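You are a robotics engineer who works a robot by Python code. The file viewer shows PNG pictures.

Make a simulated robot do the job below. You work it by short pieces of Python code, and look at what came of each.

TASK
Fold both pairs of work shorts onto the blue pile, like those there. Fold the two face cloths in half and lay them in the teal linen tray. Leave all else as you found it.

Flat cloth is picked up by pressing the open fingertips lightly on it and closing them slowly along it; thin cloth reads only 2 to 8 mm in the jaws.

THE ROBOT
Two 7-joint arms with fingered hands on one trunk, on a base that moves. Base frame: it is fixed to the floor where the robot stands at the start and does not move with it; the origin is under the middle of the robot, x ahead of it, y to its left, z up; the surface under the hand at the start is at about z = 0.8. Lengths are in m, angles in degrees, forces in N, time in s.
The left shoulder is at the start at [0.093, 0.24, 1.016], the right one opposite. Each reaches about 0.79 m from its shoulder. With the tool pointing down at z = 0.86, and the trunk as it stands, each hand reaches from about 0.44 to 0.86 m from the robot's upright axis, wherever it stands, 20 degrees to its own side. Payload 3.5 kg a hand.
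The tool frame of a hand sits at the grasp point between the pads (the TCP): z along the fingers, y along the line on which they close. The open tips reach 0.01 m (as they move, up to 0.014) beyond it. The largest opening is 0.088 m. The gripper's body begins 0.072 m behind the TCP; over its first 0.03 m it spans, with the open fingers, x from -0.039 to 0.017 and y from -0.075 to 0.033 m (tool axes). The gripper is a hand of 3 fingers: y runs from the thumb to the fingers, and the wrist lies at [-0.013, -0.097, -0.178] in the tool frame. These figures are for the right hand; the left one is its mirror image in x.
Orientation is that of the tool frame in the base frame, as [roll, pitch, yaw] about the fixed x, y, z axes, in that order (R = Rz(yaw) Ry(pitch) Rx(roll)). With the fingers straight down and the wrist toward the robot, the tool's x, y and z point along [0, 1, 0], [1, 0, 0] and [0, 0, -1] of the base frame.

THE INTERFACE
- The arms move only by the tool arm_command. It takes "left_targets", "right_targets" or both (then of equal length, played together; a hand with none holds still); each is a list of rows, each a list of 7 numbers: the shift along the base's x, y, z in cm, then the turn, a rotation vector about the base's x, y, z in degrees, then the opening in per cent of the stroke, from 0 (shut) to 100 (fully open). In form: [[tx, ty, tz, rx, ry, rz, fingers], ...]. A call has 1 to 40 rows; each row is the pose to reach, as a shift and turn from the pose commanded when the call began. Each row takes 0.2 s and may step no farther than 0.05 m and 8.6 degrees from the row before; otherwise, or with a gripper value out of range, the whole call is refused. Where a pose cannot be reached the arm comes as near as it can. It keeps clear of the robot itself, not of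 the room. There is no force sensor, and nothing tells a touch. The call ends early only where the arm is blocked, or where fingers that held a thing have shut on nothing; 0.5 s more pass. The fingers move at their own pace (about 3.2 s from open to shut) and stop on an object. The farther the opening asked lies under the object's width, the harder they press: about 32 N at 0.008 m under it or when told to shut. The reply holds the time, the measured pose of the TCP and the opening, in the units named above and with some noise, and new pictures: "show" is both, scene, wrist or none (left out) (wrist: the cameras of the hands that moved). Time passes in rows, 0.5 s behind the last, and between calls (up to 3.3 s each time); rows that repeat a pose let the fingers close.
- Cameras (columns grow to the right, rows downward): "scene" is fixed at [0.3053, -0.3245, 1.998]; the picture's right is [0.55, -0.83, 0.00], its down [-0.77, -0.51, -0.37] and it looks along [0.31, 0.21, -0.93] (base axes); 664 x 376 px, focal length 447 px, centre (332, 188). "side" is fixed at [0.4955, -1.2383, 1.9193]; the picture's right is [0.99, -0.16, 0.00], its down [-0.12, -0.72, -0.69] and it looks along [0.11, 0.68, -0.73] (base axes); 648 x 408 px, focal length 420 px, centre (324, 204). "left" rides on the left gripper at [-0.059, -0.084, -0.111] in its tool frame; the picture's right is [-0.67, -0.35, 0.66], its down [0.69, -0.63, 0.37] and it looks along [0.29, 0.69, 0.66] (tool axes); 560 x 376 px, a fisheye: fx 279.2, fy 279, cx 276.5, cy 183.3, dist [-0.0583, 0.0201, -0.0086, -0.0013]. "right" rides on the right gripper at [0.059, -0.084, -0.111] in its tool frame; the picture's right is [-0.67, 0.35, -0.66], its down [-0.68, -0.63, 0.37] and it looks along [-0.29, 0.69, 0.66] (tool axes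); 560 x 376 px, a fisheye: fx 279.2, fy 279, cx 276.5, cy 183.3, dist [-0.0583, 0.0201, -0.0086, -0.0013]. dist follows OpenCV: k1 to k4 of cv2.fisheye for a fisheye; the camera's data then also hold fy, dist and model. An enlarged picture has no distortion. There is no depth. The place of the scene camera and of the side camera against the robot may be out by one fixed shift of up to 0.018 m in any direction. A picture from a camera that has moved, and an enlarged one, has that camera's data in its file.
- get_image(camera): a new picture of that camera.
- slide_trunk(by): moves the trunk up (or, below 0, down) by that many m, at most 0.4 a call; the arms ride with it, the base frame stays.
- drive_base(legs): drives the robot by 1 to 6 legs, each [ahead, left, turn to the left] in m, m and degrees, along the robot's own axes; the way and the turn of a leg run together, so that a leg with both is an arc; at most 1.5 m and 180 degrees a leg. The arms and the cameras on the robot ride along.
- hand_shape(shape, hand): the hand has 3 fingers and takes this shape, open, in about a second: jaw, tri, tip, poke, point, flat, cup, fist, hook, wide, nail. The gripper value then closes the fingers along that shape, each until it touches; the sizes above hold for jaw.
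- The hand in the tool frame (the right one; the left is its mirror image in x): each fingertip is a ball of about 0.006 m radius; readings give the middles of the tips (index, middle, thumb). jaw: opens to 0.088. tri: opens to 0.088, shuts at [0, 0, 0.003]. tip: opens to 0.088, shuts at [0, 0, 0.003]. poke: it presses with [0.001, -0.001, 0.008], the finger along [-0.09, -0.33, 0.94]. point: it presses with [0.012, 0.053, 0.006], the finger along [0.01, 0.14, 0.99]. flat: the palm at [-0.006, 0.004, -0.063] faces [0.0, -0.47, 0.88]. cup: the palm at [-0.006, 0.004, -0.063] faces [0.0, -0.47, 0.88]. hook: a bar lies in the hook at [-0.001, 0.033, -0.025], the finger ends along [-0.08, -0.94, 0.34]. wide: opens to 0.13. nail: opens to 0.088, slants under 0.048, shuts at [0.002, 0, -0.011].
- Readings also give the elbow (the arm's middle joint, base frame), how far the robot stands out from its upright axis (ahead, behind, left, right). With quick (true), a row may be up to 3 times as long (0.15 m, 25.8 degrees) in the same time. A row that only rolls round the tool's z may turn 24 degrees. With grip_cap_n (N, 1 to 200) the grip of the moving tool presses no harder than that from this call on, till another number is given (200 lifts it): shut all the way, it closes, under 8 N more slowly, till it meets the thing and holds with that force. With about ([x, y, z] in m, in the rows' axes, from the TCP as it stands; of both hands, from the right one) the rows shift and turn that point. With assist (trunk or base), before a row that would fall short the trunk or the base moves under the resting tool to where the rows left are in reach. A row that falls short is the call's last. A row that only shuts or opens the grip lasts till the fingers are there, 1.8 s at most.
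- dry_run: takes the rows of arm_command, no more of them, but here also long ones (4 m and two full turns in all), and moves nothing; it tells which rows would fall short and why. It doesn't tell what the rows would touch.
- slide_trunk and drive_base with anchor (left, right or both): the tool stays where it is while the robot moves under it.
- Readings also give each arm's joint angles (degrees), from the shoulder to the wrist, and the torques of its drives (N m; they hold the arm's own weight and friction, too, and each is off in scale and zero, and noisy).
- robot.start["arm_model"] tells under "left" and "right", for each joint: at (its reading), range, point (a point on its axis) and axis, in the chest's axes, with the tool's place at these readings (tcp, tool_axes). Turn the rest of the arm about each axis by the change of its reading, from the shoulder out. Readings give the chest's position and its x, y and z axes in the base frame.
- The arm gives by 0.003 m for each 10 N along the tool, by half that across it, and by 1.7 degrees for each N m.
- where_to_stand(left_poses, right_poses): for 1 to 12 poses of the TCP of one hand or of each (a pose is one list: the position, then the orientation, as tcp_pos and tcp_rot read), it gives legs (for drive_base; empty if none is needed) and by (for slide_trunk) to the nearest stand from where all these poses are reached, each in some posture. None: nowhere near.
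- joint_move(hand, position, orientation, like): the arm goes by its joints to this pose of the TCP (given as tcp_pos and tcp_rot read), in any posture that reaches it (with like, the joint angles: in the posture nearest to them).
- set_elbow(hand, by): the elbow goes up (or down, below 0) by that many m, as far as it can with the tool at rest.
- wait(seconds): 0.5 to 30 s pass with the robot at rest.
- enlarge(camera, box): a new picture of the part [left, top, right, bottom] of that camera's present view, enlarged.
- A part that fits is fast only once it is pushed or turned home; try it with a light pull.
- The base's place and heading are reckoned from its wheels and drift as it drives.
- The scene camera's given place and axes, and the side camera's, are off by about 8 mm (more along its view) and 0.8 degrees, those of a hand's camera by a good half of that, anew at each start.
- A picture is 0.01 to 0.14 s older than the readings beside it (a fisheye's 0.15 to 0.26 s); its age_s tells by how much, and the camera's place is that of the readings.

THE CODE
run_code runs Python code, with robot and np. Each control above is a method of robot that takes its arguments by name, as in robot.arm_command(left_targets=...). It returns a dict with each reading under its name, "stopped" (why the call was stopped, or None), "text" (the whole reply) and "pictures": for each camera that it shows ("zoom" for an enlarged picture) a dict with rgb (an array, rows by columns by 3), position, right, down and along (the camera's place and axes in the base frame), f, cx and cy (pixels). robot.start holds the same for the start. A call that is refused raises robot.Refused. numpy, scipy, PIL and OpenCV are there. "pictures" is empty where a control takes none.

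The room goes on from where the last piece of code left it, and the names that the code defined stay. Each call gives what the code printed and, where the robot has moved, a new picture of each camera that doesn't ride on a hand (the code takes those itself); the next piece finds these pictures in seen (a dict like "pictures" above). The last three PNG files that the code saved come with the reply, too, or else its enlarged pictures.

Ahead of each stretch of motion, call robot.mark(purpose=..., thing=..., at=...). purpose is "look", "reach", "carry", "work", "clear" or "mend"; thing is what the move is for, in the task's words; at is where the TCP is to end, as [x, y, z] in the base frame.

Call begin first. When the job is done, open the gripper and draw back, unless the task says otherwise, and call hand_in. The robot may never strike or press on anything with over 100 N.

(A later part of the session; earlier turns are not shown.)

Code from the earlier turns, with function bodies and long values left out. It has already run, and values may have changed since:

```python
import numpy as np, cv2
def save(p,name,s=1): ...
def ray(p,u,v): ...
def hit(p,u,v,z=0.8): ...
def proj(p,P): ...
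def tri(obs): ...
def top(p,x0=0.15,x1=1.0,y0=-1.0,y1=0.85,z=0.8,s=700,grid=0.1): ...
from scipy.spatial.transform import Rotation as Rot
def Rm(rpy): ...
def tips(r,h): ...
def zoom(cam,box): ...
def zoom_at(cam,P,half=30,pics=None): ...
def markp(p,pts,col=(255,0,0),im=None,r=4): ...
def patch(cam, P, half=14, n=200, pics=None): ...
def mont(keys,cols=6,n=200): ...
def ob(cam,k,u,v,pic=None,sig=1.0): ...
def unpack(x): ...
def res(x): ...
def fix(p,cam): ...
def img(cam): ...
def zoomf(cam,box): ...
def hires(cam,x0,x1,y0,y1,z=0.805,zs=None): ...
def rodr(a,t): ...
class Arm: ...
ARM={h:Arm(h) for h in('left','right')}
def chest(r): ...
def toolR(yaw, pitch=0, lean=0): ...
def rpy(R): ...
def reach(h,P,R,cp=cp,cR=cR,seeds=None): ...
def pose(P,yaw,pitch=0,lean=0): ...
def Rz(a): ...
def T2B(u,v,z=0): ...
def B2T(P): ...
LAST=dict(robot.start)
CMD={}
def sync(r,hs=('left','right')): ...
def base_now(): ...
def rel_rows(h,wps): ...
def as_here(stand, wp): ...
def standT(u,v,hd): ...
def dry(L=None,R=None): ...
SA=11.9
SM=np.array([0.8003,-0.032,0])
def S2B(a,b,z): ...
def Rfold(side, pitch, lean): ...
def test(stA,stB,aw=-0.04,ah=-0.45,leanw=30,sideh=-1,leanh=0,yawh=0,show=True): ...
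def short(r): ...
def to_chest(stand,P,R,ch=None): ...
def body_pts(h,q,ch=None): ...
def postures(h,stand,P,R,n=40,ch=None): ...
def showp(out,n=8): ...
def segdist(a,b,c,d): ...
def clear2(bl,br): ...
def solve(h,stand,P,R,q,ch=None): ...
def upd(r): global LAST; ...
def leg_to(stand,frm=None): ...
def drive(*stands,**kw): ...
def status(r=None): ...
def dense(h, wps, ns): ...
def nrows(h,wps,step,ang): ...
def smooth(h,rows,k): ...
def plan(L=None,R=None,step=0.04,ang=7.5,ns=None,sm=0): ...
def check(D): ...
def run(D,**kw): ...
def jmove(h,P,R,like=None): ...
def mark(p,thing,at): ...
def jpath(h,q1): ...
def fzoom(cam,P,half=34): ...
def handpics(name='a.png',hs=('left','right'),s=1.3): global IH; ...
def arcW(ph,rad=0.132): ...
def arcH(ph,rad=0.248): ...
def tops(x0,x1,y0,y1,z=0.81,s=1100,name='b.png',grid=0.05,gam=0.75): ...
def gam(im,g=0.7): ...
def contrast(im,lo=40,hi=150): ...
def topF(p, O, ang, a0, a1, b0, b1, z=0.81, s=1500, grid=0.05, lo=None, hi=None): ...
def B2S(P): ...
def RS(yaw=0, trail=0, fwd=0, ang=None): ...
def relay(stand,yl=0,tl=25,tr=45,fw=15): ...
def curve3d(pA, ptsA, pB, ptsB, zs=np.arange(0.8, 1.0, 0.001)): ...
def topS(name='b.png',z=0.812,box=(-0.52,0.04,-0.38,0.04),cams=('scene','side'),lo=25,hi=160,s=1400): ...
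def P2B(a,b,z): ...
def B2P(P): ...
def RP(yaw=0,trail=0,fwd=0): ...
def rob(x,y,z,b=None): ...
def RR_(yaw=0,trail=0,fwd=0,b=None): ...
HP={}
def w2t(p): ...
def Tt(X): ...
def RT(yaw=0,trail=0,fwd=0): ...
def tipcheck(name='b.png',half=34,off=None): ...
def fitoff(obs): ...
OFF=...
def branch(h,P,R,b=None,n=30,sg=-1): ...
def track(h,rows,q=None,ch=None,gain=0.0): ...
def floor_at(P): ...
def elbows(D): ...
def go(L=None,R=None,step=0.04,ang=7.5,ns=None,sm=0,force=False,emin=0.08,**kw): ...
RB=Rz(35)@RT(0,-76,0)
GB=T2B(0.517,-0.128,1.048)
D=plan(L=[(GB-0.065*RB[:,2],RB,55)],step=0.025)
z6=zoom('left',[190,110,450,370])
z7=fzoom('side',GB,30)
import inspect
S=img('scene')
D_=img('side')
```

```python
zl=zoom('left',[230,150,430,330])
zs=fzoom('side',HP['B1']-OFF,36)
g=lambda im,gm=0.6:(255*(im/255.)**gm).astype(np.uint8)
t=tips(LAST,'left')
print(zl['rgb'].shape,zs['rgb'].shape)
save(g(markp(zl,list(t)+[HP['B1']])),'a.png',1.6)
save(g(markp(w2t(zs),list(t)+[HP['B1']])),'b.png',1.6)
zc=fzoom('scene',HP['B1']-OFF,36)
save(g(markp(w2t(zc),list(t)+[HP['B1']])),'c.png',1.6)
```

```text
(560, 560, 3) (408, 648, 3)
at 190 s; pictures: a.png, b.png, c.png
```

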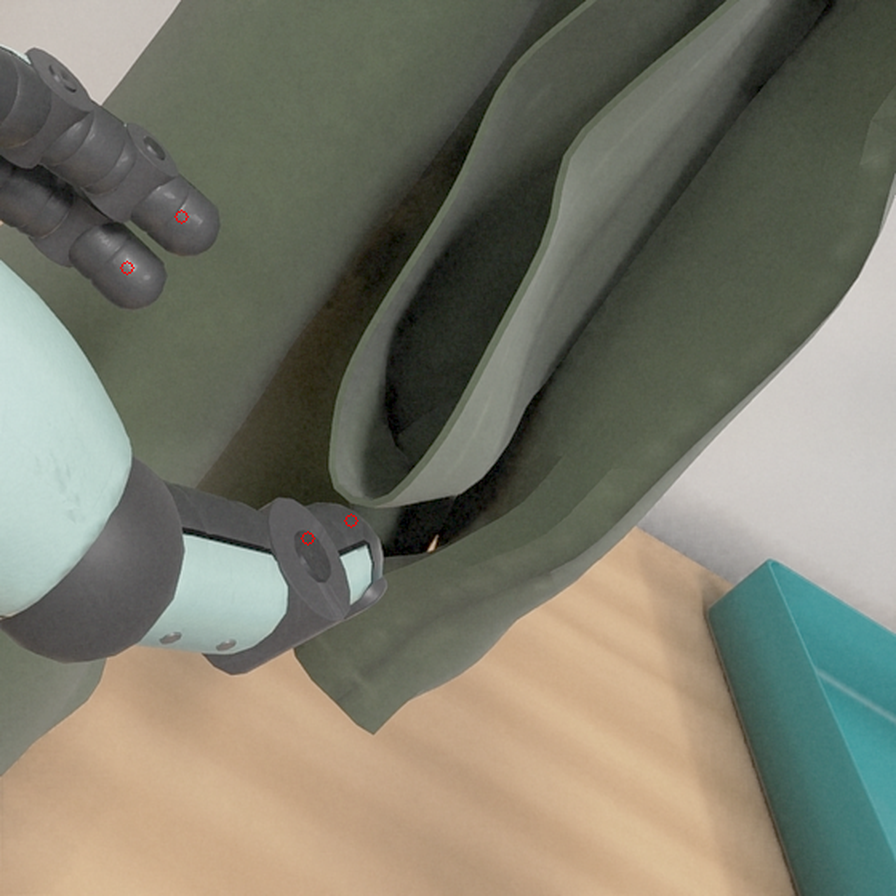

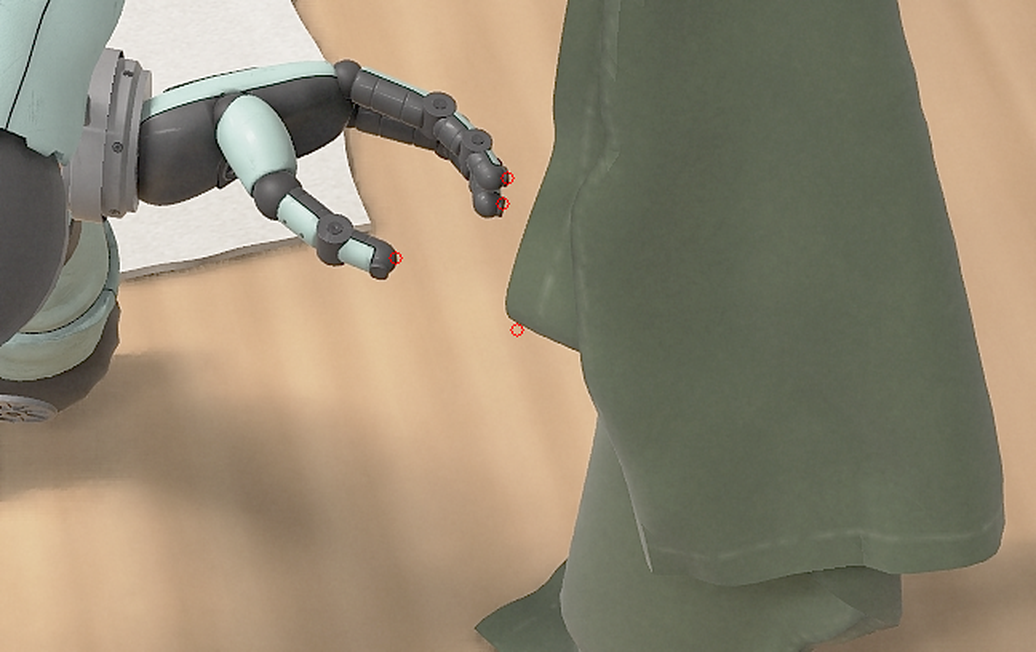

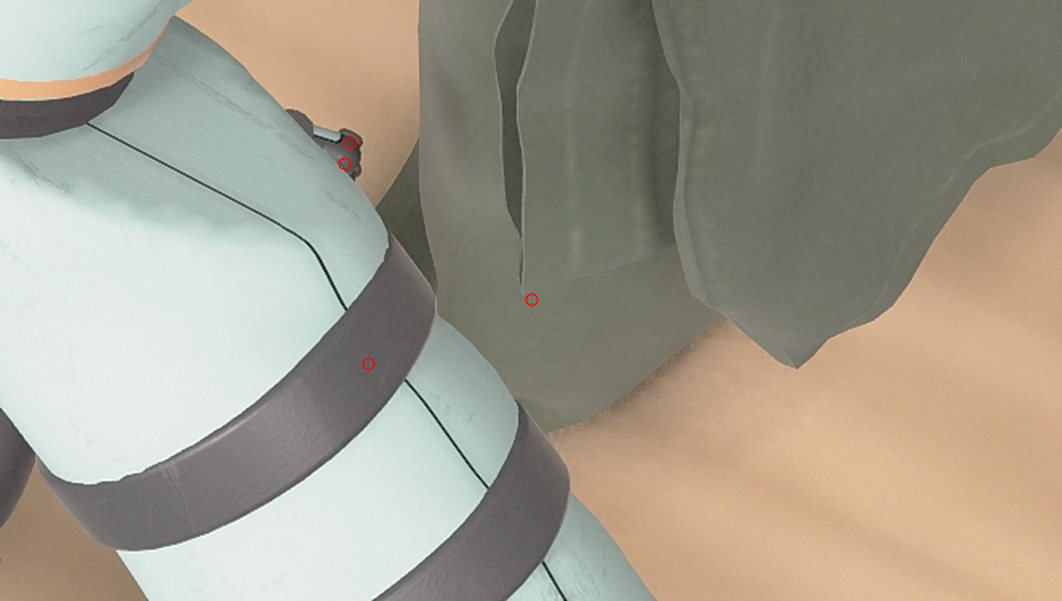

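```python
X,e=tri([(zl,366/1.6,496/1.6),(w2t(zs),524/1.6,317/1.6),(w2t(zc),523/1.6,292/1.6)])
print(X,B2T(X),np.round(e,4)); HP['B1']=X
X2,e=tri([(zl,450/1.6,488/1.6),(w2t(zs),566/1.6,340/1.6),(w2t(zc),580/1.6,277/1.6)]); print('seam',X2,B2T(X2),np.round(e,4))
X3,e=tri([(zl,562/1.6,148/1.6),(w2t(zs),569/1.6,150/1.6),(w2t(zc),520/1.6,90/1.6)]); print('waist up',X3,B2T(X3),np.round(e,4))
RB=CMD['left'][1]; P0=CMD['left'][0]
print('tool axes in T',B2T(RB[:,0]),B2T(RB[:,1]),B2T(RB[:,2]))
print('B1 in tool',RB.T@(X-P0), 'seam',RB.T@(X2-P0),'up',RB.T@(X3-P0))
print(np.degrees(ARM['left'].lim).round(0))
```

```text
[ 0.5111 -0.0475  1.0417] [ 0.4995 -0.1182  1.0417] [0.0006 0.0019 0.0019]
seam [ 0.5244 -0.0613  1.0429] [ 0.5108 -0.1337  1.0429] [0.0028 0.0043 0.0052]
waist up [ 0.5363 -0.0381  1.1088] [ 0.5258 -0.1123  1.1088] [0.0022 0.0012 0.0032]
tool axes in T [-0.1388  0.1982 -0.9703] [ 0.8192  0.5736 -0.    ] [ 0.5565 -0.7948 -0.2419]
B1 in tool [ 0.0105 -0.0087  0.049 ] seam [ 0.0047 -0.0083  0.0673] up [-0.0571  0.0162  0.0427]
[[ -66.  170.]
 [ -23.  147.]
 [-147.  147.]
 [   2.  144.]
 [-164.  164.]
 [-164.  164.]
 [-172.  172.]]
at 190 s; pictures: none, as the robot has not moved
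```

```python
def nullfam(h,P,R,q0=None,ch=None,n=40,dstep=0.06):
    A=ARM[h]; c,Rc=ch or chest(LAST); Pc=Rc.T@(np.array(P)-c); Rr=Rc.T@R
    def conv(q):
        for it in range(60):
            p,Rk,ps,ax=A.fk(q); e=np.r_[Pc-p,0.25*Rot.from_matrix(Rr@Rk.T).as_rotvec()]
            J=np.vstack([np.cross(ax,p-ps).T,0.25*ax.T])
            if np.linalg.norm(e)<2e-4: break
            dq=J.T@np.linalg.solve(J@J.T+1e-5*np.eye(6),e); q=q+dq*min(1,0.1/np.abs(dq).max())
        return q,J,c+Rc@ps[3],np.linalg.norm(e)
    q0=np.radians(LAST[h+'_joint angles']) if q0 is None else q0
    q0,J,el,e=conv(q0); out=[(q0,el)]
    for sg in(1,-1):
        q=q0.copy(); prev=None; Jq=J; seq=[]
        for i in range(n):
            nv=np.linalg.svd(Jq)[2][-1]
            if prev is None: nv=nv*sg
            elif nv@prev<0: nv=-nv
            prev=nv; q,Jq,el,e=conv(q+nv*dstep)
            if np.any(q<A.lim[:,0]) or np.any(q>A.lim[:,1]) or e>1e-3: break
            seq.append((q,el))
        out=out+seq if sg==1 else seq[::-1]+out
    return out,q0
def showfam(h,P,R,k=4,**kw):
    o,q0=nullfam(h,P,R,**kw); print('  conv',np.degrees(q0).round(0))
    for q,el in o[::k]+[o[-1]]: print('    ',np.degrees(q).round(0),el.round(3))
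GB=HP['B1']+0.016*RB[:,2]-0.013*RB[:,0]+0.003*RB[:,1]; print(GB,B2T(GB))
for yw,tr in((35,-76),(25,-70),(25,-60),(15,-60)):
    R_=Rz(yw)@RT(0,tr,0); print(yw,tr); showfam('left',GB,R_)
print('now'); showfam('left',P0,RB)
```

```text
[ 0.5261 -0.0591  1.0504] [ 0.5127 -0.1317  1.0504]
35 -76
  conv [  76.   19.  -33.  121.   37. -112.  162.]
     [ 60. -22.  -9. 120.   8. -99. 111.] [0.221 0.028 0.819]
     [  62.  -15.  -12.  120.   13. -103.  120.] [0.239 0.06  0.816]
     [  64.   -8.  -16.  121.   18. -106.  129.] [0.256 0.093 0.82 ]
     [  66.   -1.  -20.  121.   24. -109.  138.] [0.272 0.126 0.829]
     [  69.    7.  -24.  121.   29. -110.  147.] [0.287 0.158 0.844]
     [  73.   14.  -29.  121.   34. -112.  156.] [0.3   0.189 0.865]
     [  77.   21.  -34.  121.   38. -112.  165.] [0.31  0.218 0.892]
     [  80.   26.  -38.  122.   41. -111.  171.] [0.316 0.237 0.916]
25 -70
  conv [  77.   23.  -28.  120.   49. -105.  151.]
     [  66.  -21.   -1.  119.   26. -109.  105.] [0.24  0.032 0.834]
     [  66.  -14.   -5.  119.   31. -111.  114.] [0.256 0.067 0.831]
     [  67.   -5.  -10.  119.   36. -111.  122.] [0.271 0.104 0.833]
     [  69.    3.  -15.  120.   40. -111.  131.] [0.285 0.142 0.842]
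     [  71.   11.  -20.  120.   45. -109.  139.] [0.297 0.18  0.859]
     [  75.   19.  -25.  120.   48. -107.  147.] [0.306 0.215 0.883]
     [  79.   27.  -31.  120.   51. -103.  154.] [0.312 0.247 0.913]
     [ 84.  34. -38. 121.  52. -99. 161.] [0.315 0.273 0.948]
     [ 89.  41. -46. 121.  53. -94. 167.] [0.315 0.293 0.985]
     [ 94.  45. -52. 121.  54. -91. 172.] [0.313 0.303 1.013]
25 -60
  conv [  81.   20.  -26.  116.   61. -119.  150.]
     [  73.  -22.    2.  116.   29. -123.  107.] [0.257 0.026 0.859]
     [  73.  -15.   -3.  116.   36. -125.  116.] [0.272 0.056 0.856]
     [  73.   -7.   -7.  116.   42. -127.  124.] [0.286 0.089 0.858]
     [  75.    0.  -12.  116.   49. -126.  132.] [0.299 0.124 0.866]
     [  77.    8.  -17.  116.   54. -125.  140.] [0.31 0.16 0.88]
     [  79.   16.  -23.  116.   59. -121.  147.] [0.319 0.196 0.902]
     [  83.   24.  -29.  117.   62. -116.  153.] [0.324 0.229 0.931]
     [  88.   32.  -36.  117.   65. -111.  158.] [0.326 0.256 0.964]
     [  93.   38.  -43.  117.   66. -104.  163.] [0.324 0.277 1.   ]
     [ 99.  44. -51. 117.  67. -98. 167.] [0.319 0.292 1.036]
     [106.  48. -60. 118.  67. -91. 170.] [0.311 0.301 1.072]
     [107.  49. -62. 118.  67. -90. 171.] [0.309 0.302 1.081]
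15 -60
  conv [  80.   25.  -24.  115.   65. -105.  138.]
     [  74.  -22.   10.  115.   40. -125.  100.] [0.262 0.025 0.865]
     [  73.  -15.    4.  115.   46. -125.  108.] [0.275 0.058 0.859]
     [  73.   -7.   -2.  115.   52. -123.  115.] [0.288 0.096 0.858]
     [  74.    2.   -8.  115.   57. -120.  122.] [0.299 0.135 0.864]
     [  75.   11.  -13.  115.   61. -116.  129.] [0.309 0.176 0.878]
     [  78.   19.  -19.  115.   64. -110.  134.] [0.315 0.214 0.899]
     [  81.   27.  -26.  115.   66. -104.  139.] [0.318 0.247 0.927]
     [ 85.  35. -33. 115.  67. -97. 143.] [0.317 0.275 0.958]
     [ 90.  42. -40. 116.  67. -90. 147.] [0.314 0.296 0.992]
     [ 96.  47. -48. 116.  67. -83. 151.] [0.308 0.311 1.027]
     [102.  52. -57. 116.  66. -76. 154.] [0.301 0.32  1.061]
     [109.  55. -66. 116.  65. -70. 158.] [0.293 0.324 1.094]
     [116.  57. -75. 117.  64. -64. 161.] [0.284 0.323 1.124]
     [124.  58. -84. 117.  62. -58. 165.] [0.275 0.319 1.153]
     [131.  58. -93. 117.  59. -53. 170.] [0.265 0.311 1.18 ]
     [135.  58. -97. 117.  58. -50. 172.] [0.26  0.306 1.192]
now
  conv [  71.   22.  -24.  133.   47. -122.  162.]
     [  60.  -22.   -4.  133.   18. -113.  110.] [0.222 0.03  0.818]
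     [  61.  -15.   -7.  133.   24. -116.  119.] [0.238 0.064 0.813]
     [  62.   -7.  -10.  133.   29. -119.  128.] [0.253 0.099 0.814]
     [  64.    0.  -14.  133.   34. -121.  137.] [0.266 0.134 0.82 ]
     [  66.    8.  -17.  133.   39. -122.  147.] [0.278 0.171 0.833]
     [  69.   16.  -21.  133.   44. -123.  156.] [0.289 0.207 0.852]
     [  72.   24.  -26.  133.   48. -122.  164.] [0.296 0.242 0.877]
     [  75.   30.  -30.  134.   51. -120.  170.] [0.3   0.266 0.9  ]
at 190 s; pictures: none, as the robot has not moved
```

```python
RB2=Rz(27)@RT(0,-66,0)
sd=T2B(np.cos(np.radians(-52)),np.sin(np.radians(-52)),0)
GB=HP['B1']+0.015*sd+np.array([0,0,0.013])+0.003*RB[:,1]
W=[(GB-0.03*sd+[0,0,0.004],RB2,55),(GB,RB2,55)]
D=plan(L=W,ns=[3,2]); print(check(D),elbows(D)); print([t[1].round(3) for t in track('left',D['left'])])
mark('reach','green work shorts, second waist corner',GB)
r=run(D); status()
zl=zoom('left',[200,140,400,320]); t=tips(LAST,'left')
save(g(markp(zl,list(t)+[HP['B1']])),'a.png',1.4)
zs=fzoom('side',HP['B1']-OFF,36); zc=fzoom('scene',HP['B1']-OFF,36)
save(np.vstack([np.pad(g(zs['rgb']),((0,0),(0,16),(0,0))),g(zc['rgb'])]),'b.png',1.3)
```

```text
OK {'left': (np.float64(0.078), np.float64(0.303), [78.0, 20.0, -26.0, 119.0, 54.0, -115.0, 152.0])}
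[array([0.3  , 0.232, 0.878]), array([0.305, 0.23 , 0.887]), array([0.31 , 0.228, 0.897]), array([0.313, 0.222, 0.899]), array([0.316, 0.216, 0.902])]
left [0.525, -0.0566, 1.0544] err [ 0.9 -0.7 -0.3] w 0.0483 q [76.2, 13.3, -22.1, 119.3, 50.7, -119.1, 147.0] elb [0.309, 0.186, 0.884]
right [0.6074, -0.0528, 1.3799] err [2.1 3.7 0.1] w 0.0045 q [146.1, 33.5, -57.6, 50.6, 75.8, -113.3, 125.7] elb [0.323, -0.249, 1.249]
chest [0.0194, -0.0774, 1.026] t 191.4
at 192 s; pictures: scene, side, a.png, b.png
```

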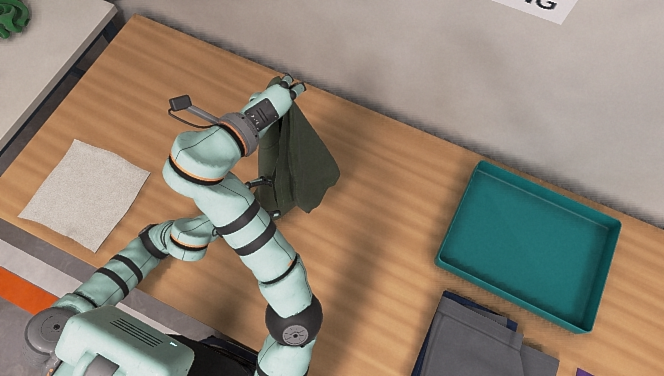

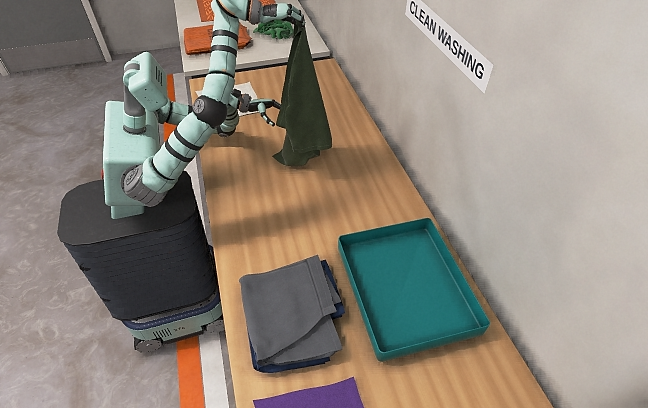

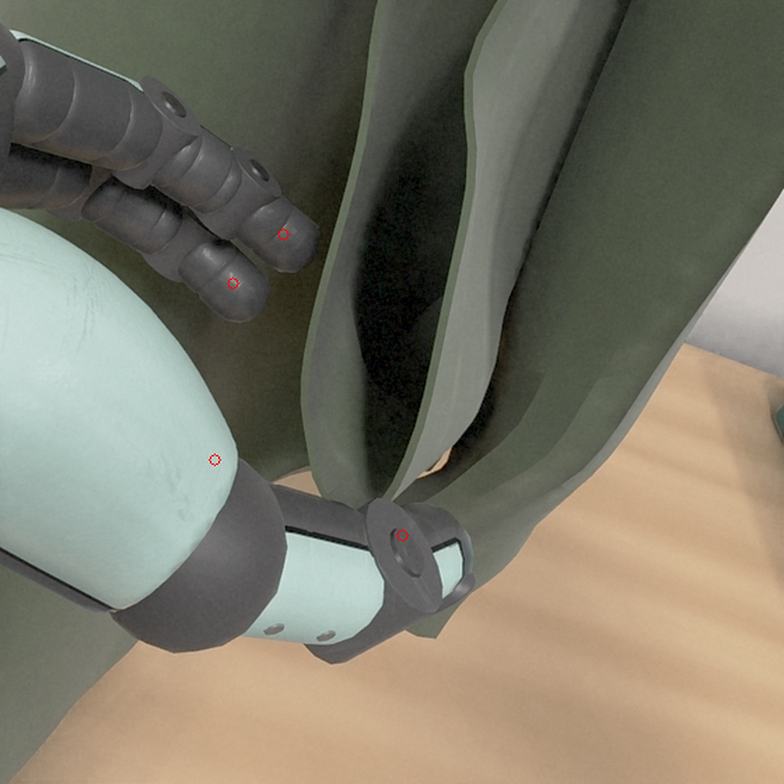

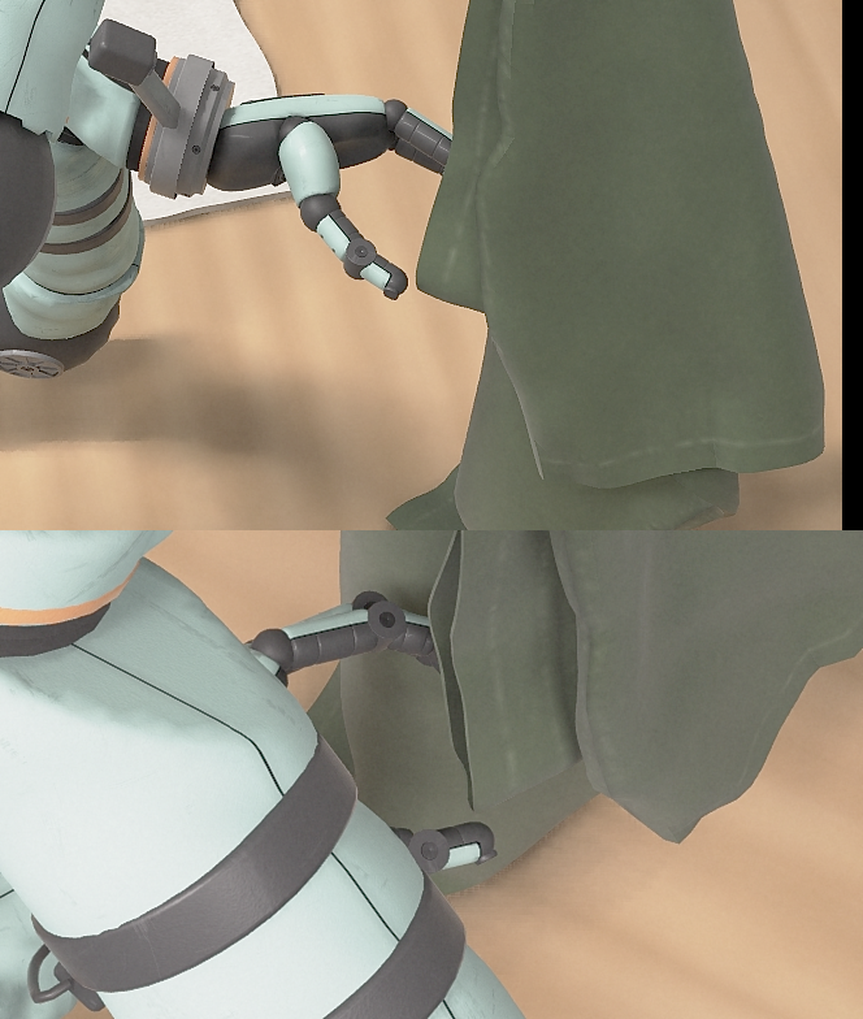

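```python
print('thumb side',proj(w2t(zs),t[2])*1.3,'thumb scene',proj(w2t(zc),t[2])*1.3+[0,530])
X,e=tri([(zl,358/1.4,522/1.4),(w2t(zs),(419+13)/1.3,285/1.3),(w2t(zc),473/1.3,280/1.3)]); print(X,B2T(X),np.round(e,4))
Xb,e=tri([(w2t(zs),(419+13)/1.3,285/1.3),(w2t(zc),473/1.3,280/1.3)]); print(Xb,B2T(Xb),np.round(e,4))
X3,e=tri([(zl,463/1.4,72/1.4),(w2t(zc),452/1.3,100/1.3)]); print('kink',X3,np.round(e,4))
Rl=Rm(LAST['left_tcp_rot']); Pl=np.array(LAST['left_tcp_pos'])
for x in (X,Xb,X3): print(Rl.T@(x-Pl))
print(B2T(Rl[:,0]),B2T(Rl[:,1]),B2T(Rl[:,2]))
zl2=zoom('left',[200,140,400,320]); save(g(markp(zl2,[X,Xb,X3])),'a.png',1.4)
```

```text
thumb side [404.1852 281.774 ] thumb scene [478.2752 832.3875]
[ 0.511  -0.0691  1.0447] [ 0.4964 -0.1395  1.0447] [0.0031 0.0037 0.0028]
[ 0.5122 -0.0656  1.0422] [ 0.4981 -0.1363  1.0422] [0.0026 0.0026]
kink [ 0.5372 -0.0516  1.1093] [0.006 0.006]
[ 0.008  -0.0187  0.0058]
[ 0.0111 -0.0157  0.005 ]
[-0.0512  0.0129 -0.0198]
[-0.1875  0.3663 -0.9114] [0.888  0.4598 0.0022] [ 0.4198 -0.8089 -0.4115]
at 194 s; pictures: a.png
```

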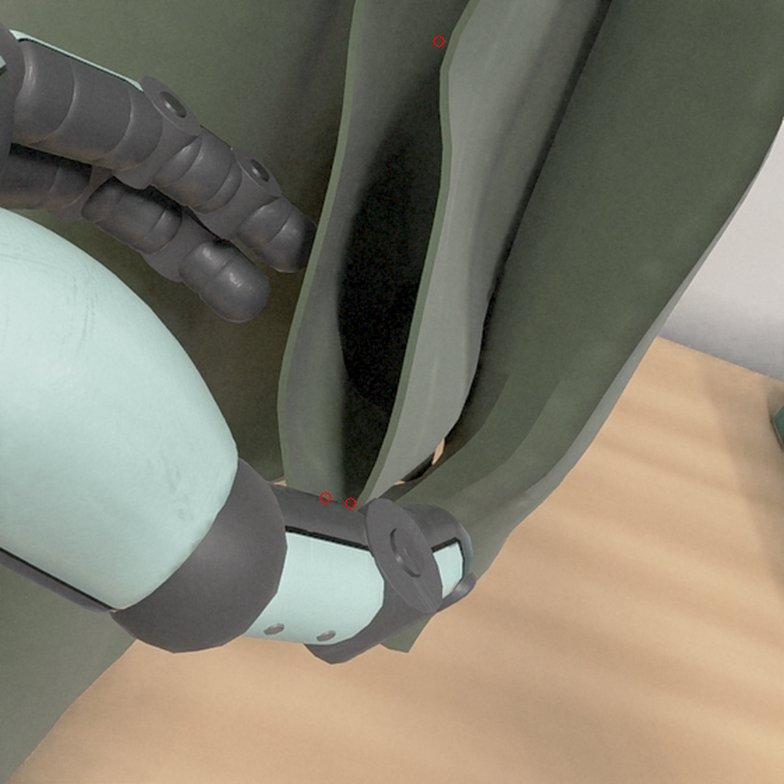

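```python
zl=zoom('left',[200,140,400,320]); zs=fzoom('side',HP['B1']-OFF,24); zc=fzoom('scene',HP['B1']-OFF,24); zl2=zoom('left',[200,140,400,320])
save(np.hstack([g(zl['rgb']),g(zl2['rgb'])]),'a.png',1.3)
save(np.vstack([np.pad(g(markp(w2t(zs),list(t)+[Pl])),((0,0),(0,16),(0,0))),g(markp(w2t(zc),list(t)+[Pl]))]),'b.png',1.3)
```

```text
at 194 s; pictures: a.png, b.png
```

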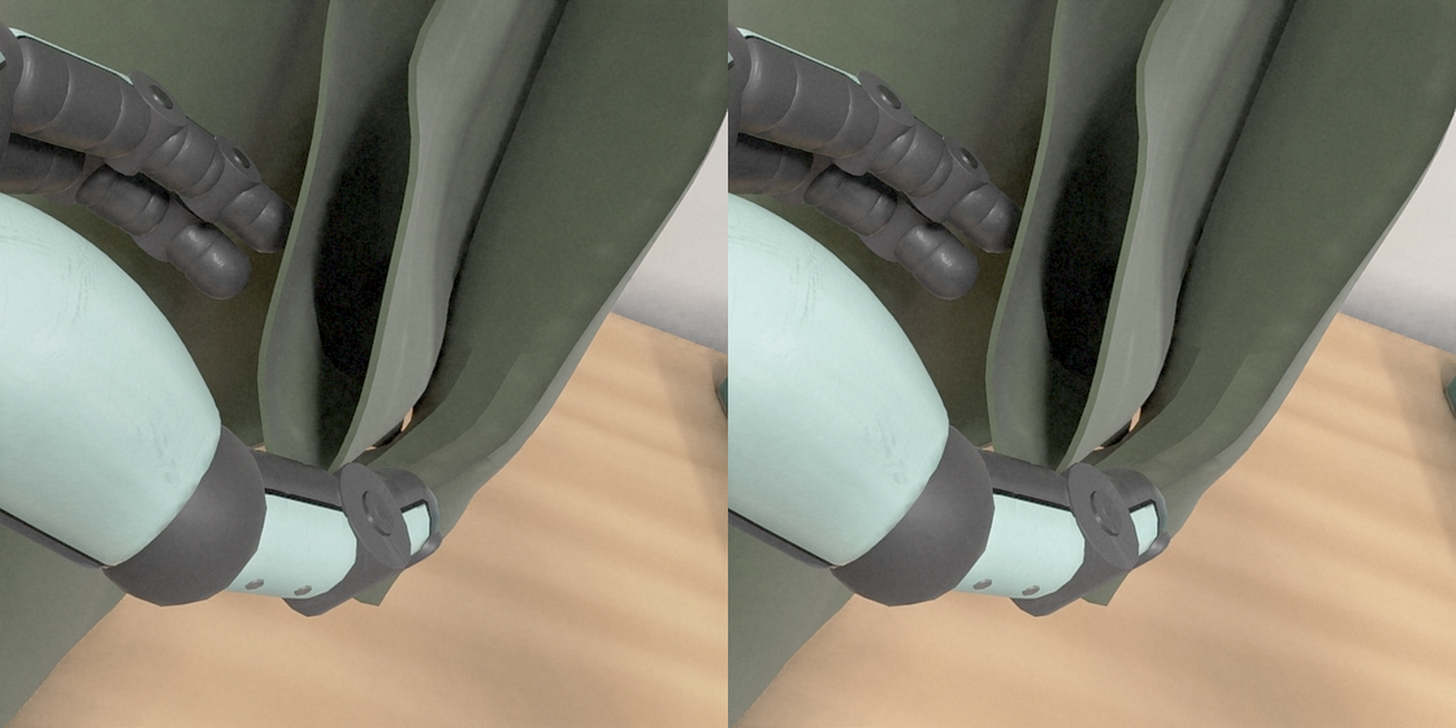

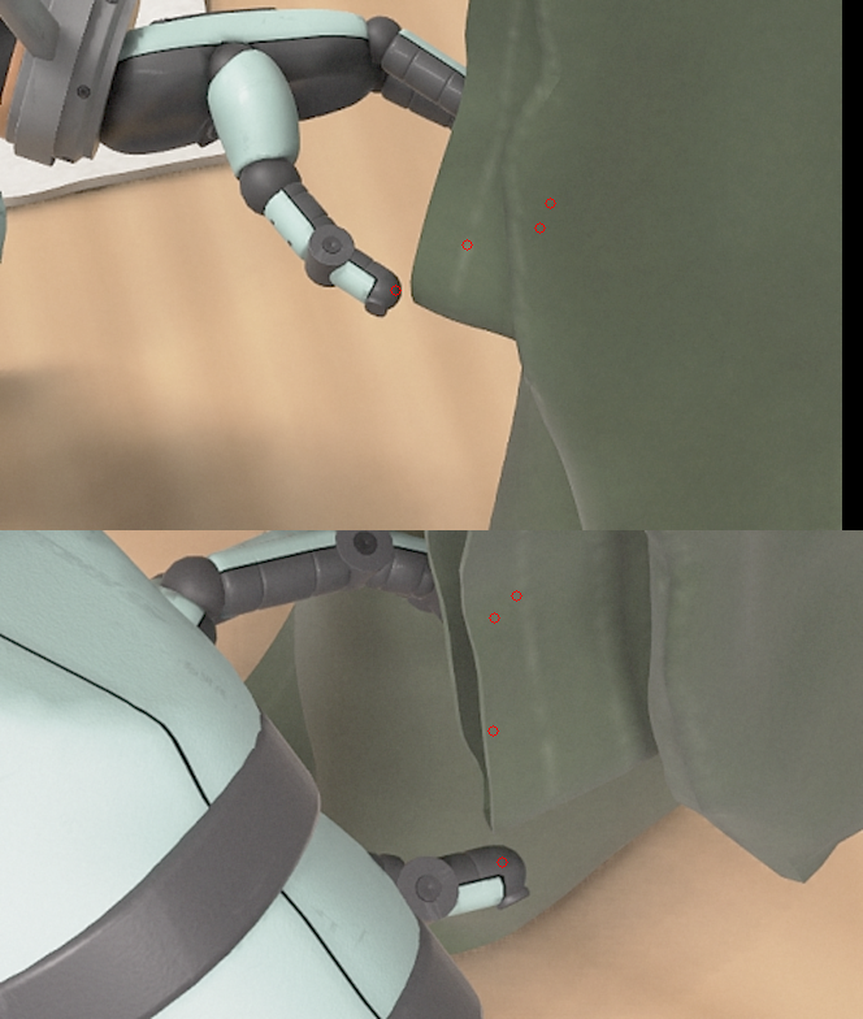

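```python
X,e=tri([(w2t(zs),(413+14)/1.3,298/1.3),(w2t(zc),494/1.3,299/1.3)]); print(X,B2T(X),np.round(e,4),Rl.T@(X-Pl))
# seam point: along seam ~4cm
Xs=curve3d(w2t(zc),[(600/1.3,(778-530)/1.3)],w2t(zs),[((413+14)/1.3,298/1.3),((440+14)/1.3,315/1.3),((518+14)/1.3,340/1.3),((600+14)/1.3,368/1.3)],zs=np.arange(0.98,1.12,0.001))[0]; print('seam',Xs,B2T(Xs-X),Rl.T@(Xs-Pl))
Xw=curve3d(w2t(zc),[(484/1.3,(720-530)/1.3),(478/1.3,(640-530)/1.3),(461/1.3,(580-530)/1.3)],zl,np.array([(345,445),(368,390),(392,290),(410,160),(412,65),(440,0)])/1.3,zs=np.arange(1.02,1.2,0.001))
for x in Xw: print('waist',x.round(3),(Rl.T@(x-Pl)).round(4))
print((tips(LAST,'left')-Pl)@Rl)
```

```text
[ 0.5104 -0.0663  1.0425] [ 0.4962 -0.1367  1.0425] [0.001 0.001] [ 0.011  -0.0176  0.0044]
seam [ 0.5334 -0.0773  1.036 ] [ 0.0213 -0.0141 -0.0065] [ 0.0078 -0.0052  0.0274]
waist [ 0.519 -0.063  1.085] [-0.0285 -0.0089 -0.0113]
waist [ 0.528 -0.057  1.102] [-0.0441  0.0026 -0.0179]
waist [ 0.533 -0.051  1.119] [-0.0589  0.0093 -0.0264]
[[-0.0051  0.0302  0.0033]
 [ 0.0089  0.0303  0.0028]
 [-0.0001 -0.0298  0.0021]]
at 194 s; pictures: none, as the robot has not moved
```

```python
G2=CMD['left'][0]+Rl@np.array([-0.003,-0.006,0.015])
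mark('reach','green work shorts, second waist corner',G2)
r=go(L=[(G2,RB2,48),(G2,RB2,0)],ns=[2,8],emin=0.07,grip_cap_n=26); status()
zl=zoom('left',[200,140,400,320]); zs=fzoom('side',HP['B1']-OFF,24); zc=fzoom('scene',HP['B1']-OFF,24)
save(g(zl['rgb']),'a.png',1.3)
save(np.vstack([np.pad(g(zs['rgb']),((0,0),(0,16),(0,0))),g(zc['rgb'])]),'b.png',1.3)
```

```text
left [0.5284, -0.0722, 1.0506] err [ 0.5 -0.7 -0.6] w 0.0058 q [76.8, 11.8, -24.1, 117.2, 47.9, -117.3, 147.3] elb [0.31, 0.176, 0.885]
right [0.6071, -0.0526, 1.38] err [1.8 3.9 0.2] w 0.0045 q [146.1, 33.5, -57.6, 50.6, 75.8, -113.3, 125.7] elb [0.323, -0.249, 1.249]
chest [0.0192, -0.0772, 1.026] t 197.4
at 198 s; pictures: scene, side, a.png, b.png
```

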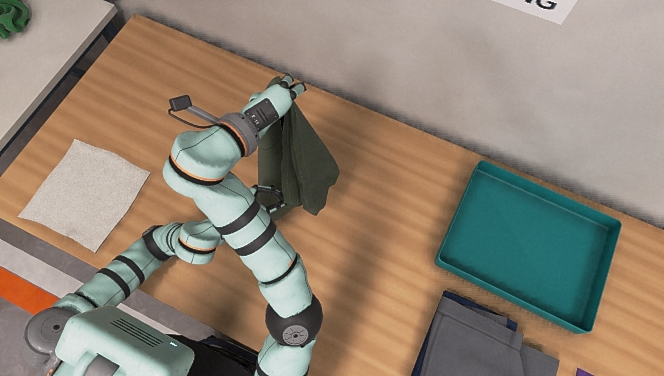

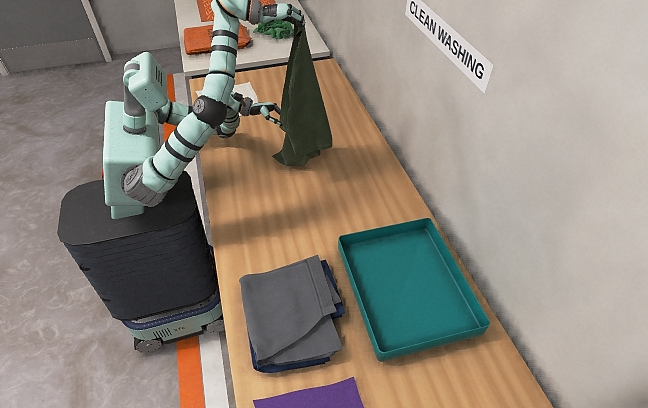

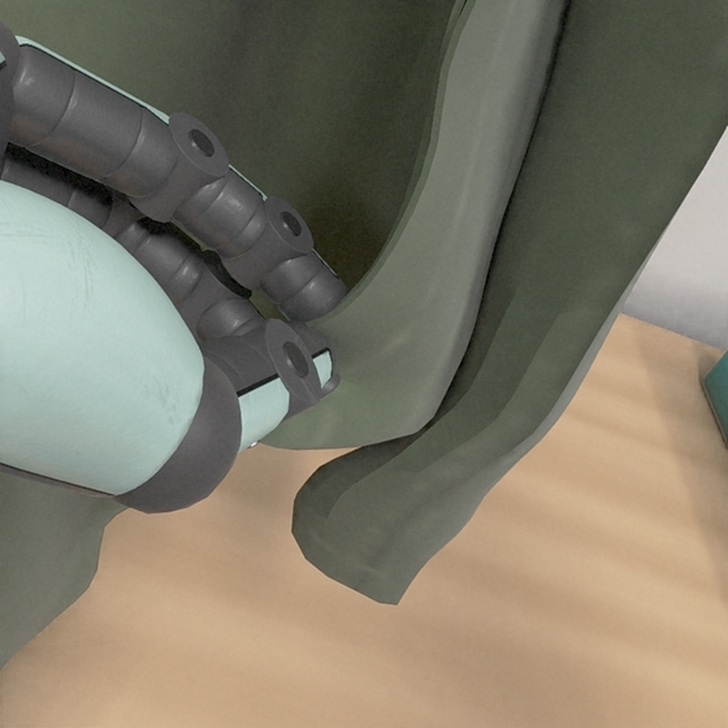

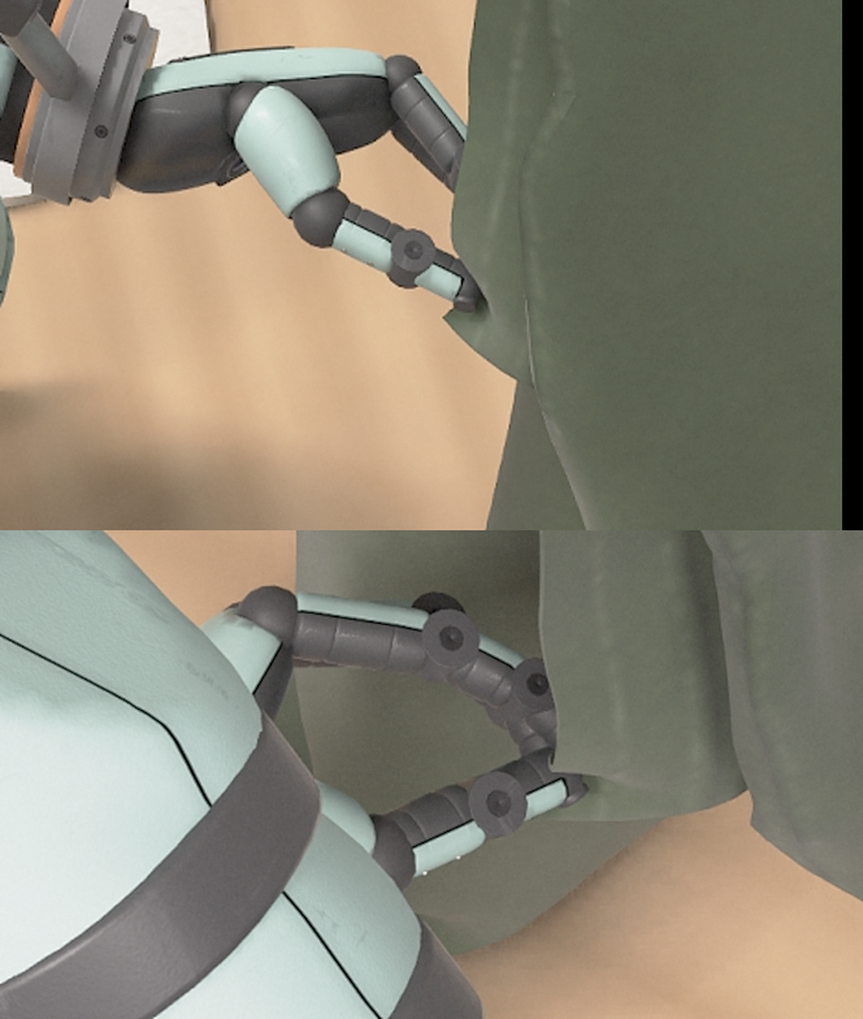

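```python
print('dist',np.linalg.norm(CMD['left'][0]-CMD['right'][0]), B2T(SM),SA)
VC=-0.11; HW=0.168
def pair(u,z,fwd,tr=15,g_=0,hw=None,vc=None):
    hw=HW if hw is None else hw; vc=VC if vc is None else vc
    return (T2B(u,vc+hw,z),RT(0,-tr,fwd),g_),(T2B(u,vc-hw,z),RT(0,tr,fwd),g_)
for u,z,fw,tr in((0.50,1.31,40,15),(0.50,1.31,50,20),(0.53,1.31,35,20),(0.47,1.31,45,25)):
    l,r_=pair(u,z,fw,tr); D=plan([l],[r_]); print(u,z,fw,tr,len(D['left']),check(D),elbows(D))
    print('   ',[ (h,track(h,D[h])[-1][1].round(3)) for h in D])
    l2,r2=pair(0.62,0.98,30,15); l3,r3=pair(0.74,0.825,20,10)
    D=plan([l,l2,l3],[r_,r2,r3]); print('     lay',check(D),elbows(D))
```

```text
dist 0.33789512852132747 [ 0.7881 -0.1431  0.    ] 11.9
0.5 1.31 40 15 9 OK {'left': (np.float64(0.107), np.float64(0.345), [114.0, 32.0, -3.0, 99.0, 86.0, -156.0, 105.0]), 'right': (np.float64(0.282), np.float64(0.578), [125.0, 74.0, -41.0, 101.0, 96.0, -107.0, 97.0])}
    [('left', array([0.33 , 0.231, 1.111])), ('right', array([ 0.322, -0.466,  1.177]))]
     lay OK {'left': (np.float64(0.074), np.float64(0.155), [74.0, 27.0, -25.0, 63.0, 37.0, -62.0, 56.0]), 'right': (np.float64(0.092), np.float64(0.155), [84.0, 48.0, -60.0, 65.0, 54.0, -46.0, 69.0])}
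0.5 1.31 50 20 9 OK {'left': (np.float64(0.105), np.float64(0.342), [109.0, 37.0, -8.0, 108.0, 72.0, -140.0, 103.0]), 'right': (np.float64(0.272), np.float64(0.543), [122.0, 78.0, -43.0, 110.0, 84.0, -99.0, 106.0])}
    [('left', array([0.326, 0.258, 1.092])), ('right', array([ 0.313, -0.483,  1.167]))]
     lay OK {'left': (np.float64(0.089), np.float64(0.155), [75.0, 30.0, -30.0, 63.0, 40.0, -61.0, 59.0]), 'right': (np.float64(0.106), np.float64(0.155), [87.0, 49.0, -66.0, 65.0, 55.0, -44.0, 72.0])}
0.53 1.31 35 20 9 OK {'left': (np.float64(0.107), np.float64(0.346), [114.0, 34.0, -4.0, 90.0, 82.0, -144.0, 99.0]), 'right': (np.float64(0.28), np.float64(0.59), [124.0, 70.0, -41.0, 92.0, 97.0, -104.0, 93.0])}
    [('left', array([0.326, 0.24 , 1.118])), ('right', array([ 0.334, -0.451,  1.175]))]
     lay OK {'left': (np.float64(0.077), np.float64(0.155), [74.0, 28.0, -26.0, 63.0, 38.0, -62.0, 56.0]), 'right': (np.float64(0.089), np.float64(0.155), [84.0, 48.0, -59.0, 65.0, 54.0, -47.0, 68.0])}
0.47 1.31 45 25 9 OK {'left': (np.float64(0.103), np.float64(0.342), [111.0, 34.0, -3.0, 109.0, 93.0, -163.0, 124.0]), 'right': (np.float64(0.274), np.float64(0.557), [123.0, 79.0, -39.0, 111.0, 94.0, -105.0, 111.0])}
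    [('left', array([0.329, 0.244, 1.101])), ('right', array([ 0.306, -0.49 ,  1.169]))]
     lay OK {'left': (np.float64(0.076), np.float64(0.155), [74.0, 27.0, -25.0, 63.0, 38.0, -62.0, 56.0]), 'right': (np.float64(0.095), np.float64(0.155), [85.0, 48.0, -61.0, 65.0, 54.0, -46.0, 69.0])}
at 200 s; pictures: scene, side
```

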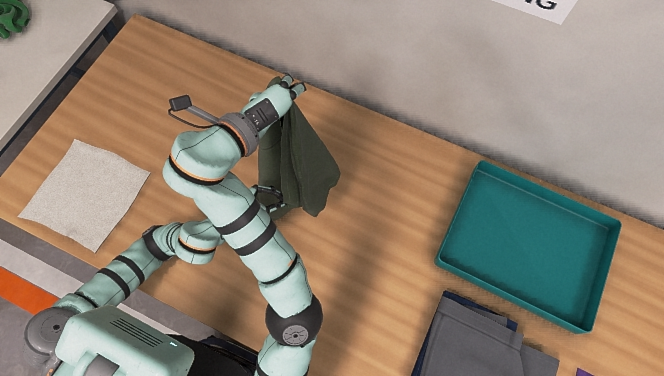

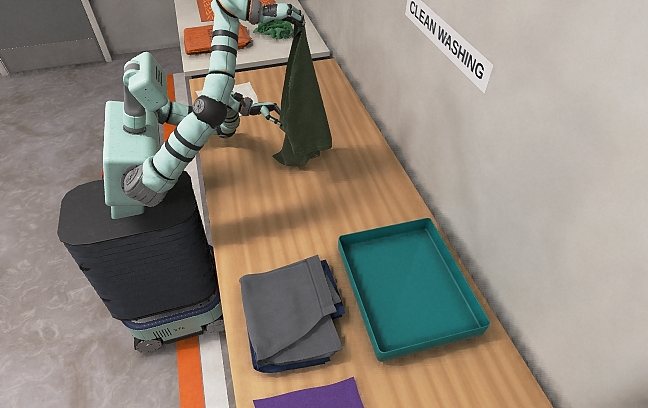

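```python
VC=-0.12
l,r_=pair(0.52,1.325,48,15)
def mid(h,w,P,f=0.5):
    R0=CMD[h][1]; return (P,Rot.from_rotvec(Rot.from_matrix(w[1]@R0.T).as_rotvec()*f).as_matrix()@R0,w[2])
lm=mid('left',l,T2B(0.515,-0.01,1.16)); rm=mid('right',r_,T2B(0.56,-0.22,1.37))
print(np.linalg.norm(lm[0]-rm[0]))
mark('work','green work shorts: spread the waist',l[0])
r=go(L=[lm,l],R=[rm,r_],ns=[6,7],sm=2); status()
handpics('a.png')
```

```text
0.3003747659175119
left [0.5089, 0.1178, 1.325] err [ 0.6 -2.1  0. ] w 0.0013 q [114.2, 37.7, -12.1, 98.8, 70.3, -134.0, 95.7] elb [0.32, 0.254, 1.119]
right [0.5562, -0.2102, 1.325] err [1.2 2.6 0. ] w 0.0045 q [124.4, 75.0, -43.3, 101.5, 84.7, -98.1, 94.3] elb [0.319, -0.469, 1.174]
chest [0.019, -0.0781, 1.0253] t 202.9
at 203 s; pictures: scene, side, a.png
```

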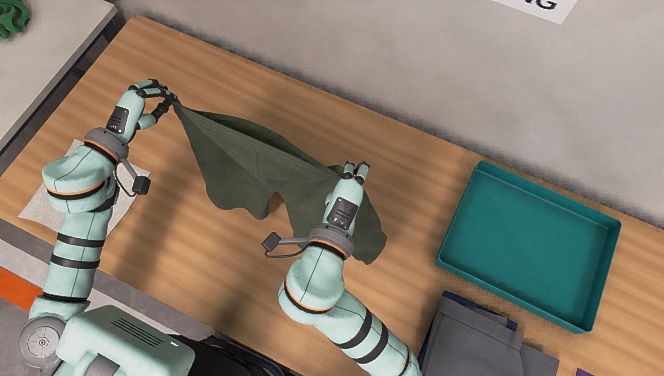

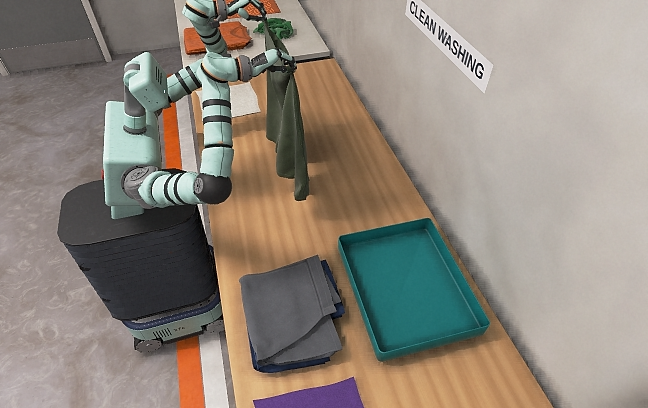

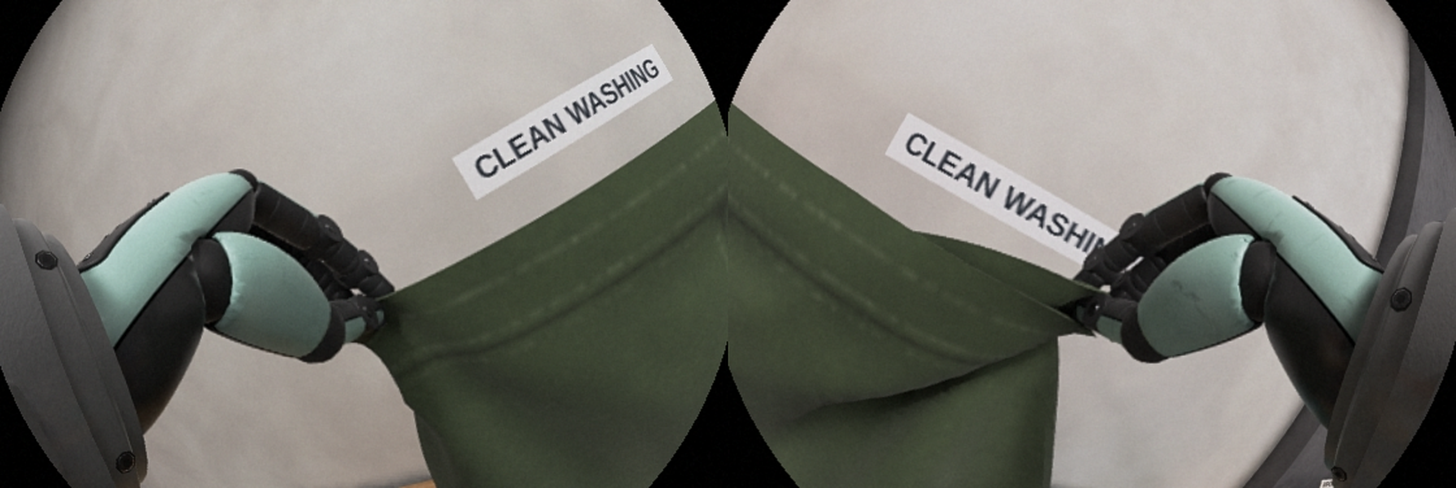

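```python
zl=zoom('left',[240,180,380,320]); zr=zoom('right',[180,180,320,320])
save(np.hstack([g(zl['rgb']),g(zr['rgb'])]),'a.png',1.3)
zc=zoomf('scene',[140,70,420,280]); save(g(zc['rgb']),'b.png',2)
a=fzoom('scene',CMD['left'][0]-OFF,18); b=fzoom('scene',CMD['right'][0]-OFF,18); c=fzoom('side',CMD['left'][0]-OFF,18); d=fzoom('side',CMD['right'][0]-OFF,18)
save(np.vstack([np.hstack([g(a['rgb']),g(b['rgb'])]),np.pad(np.hstack([g(c['rgb']),g(d['rgb'])]),((0,0),(0,32),(0,0)))]),'c.png',1.1)
```

```text
at 208 s; pictures: a.png, b.png, c.png
```

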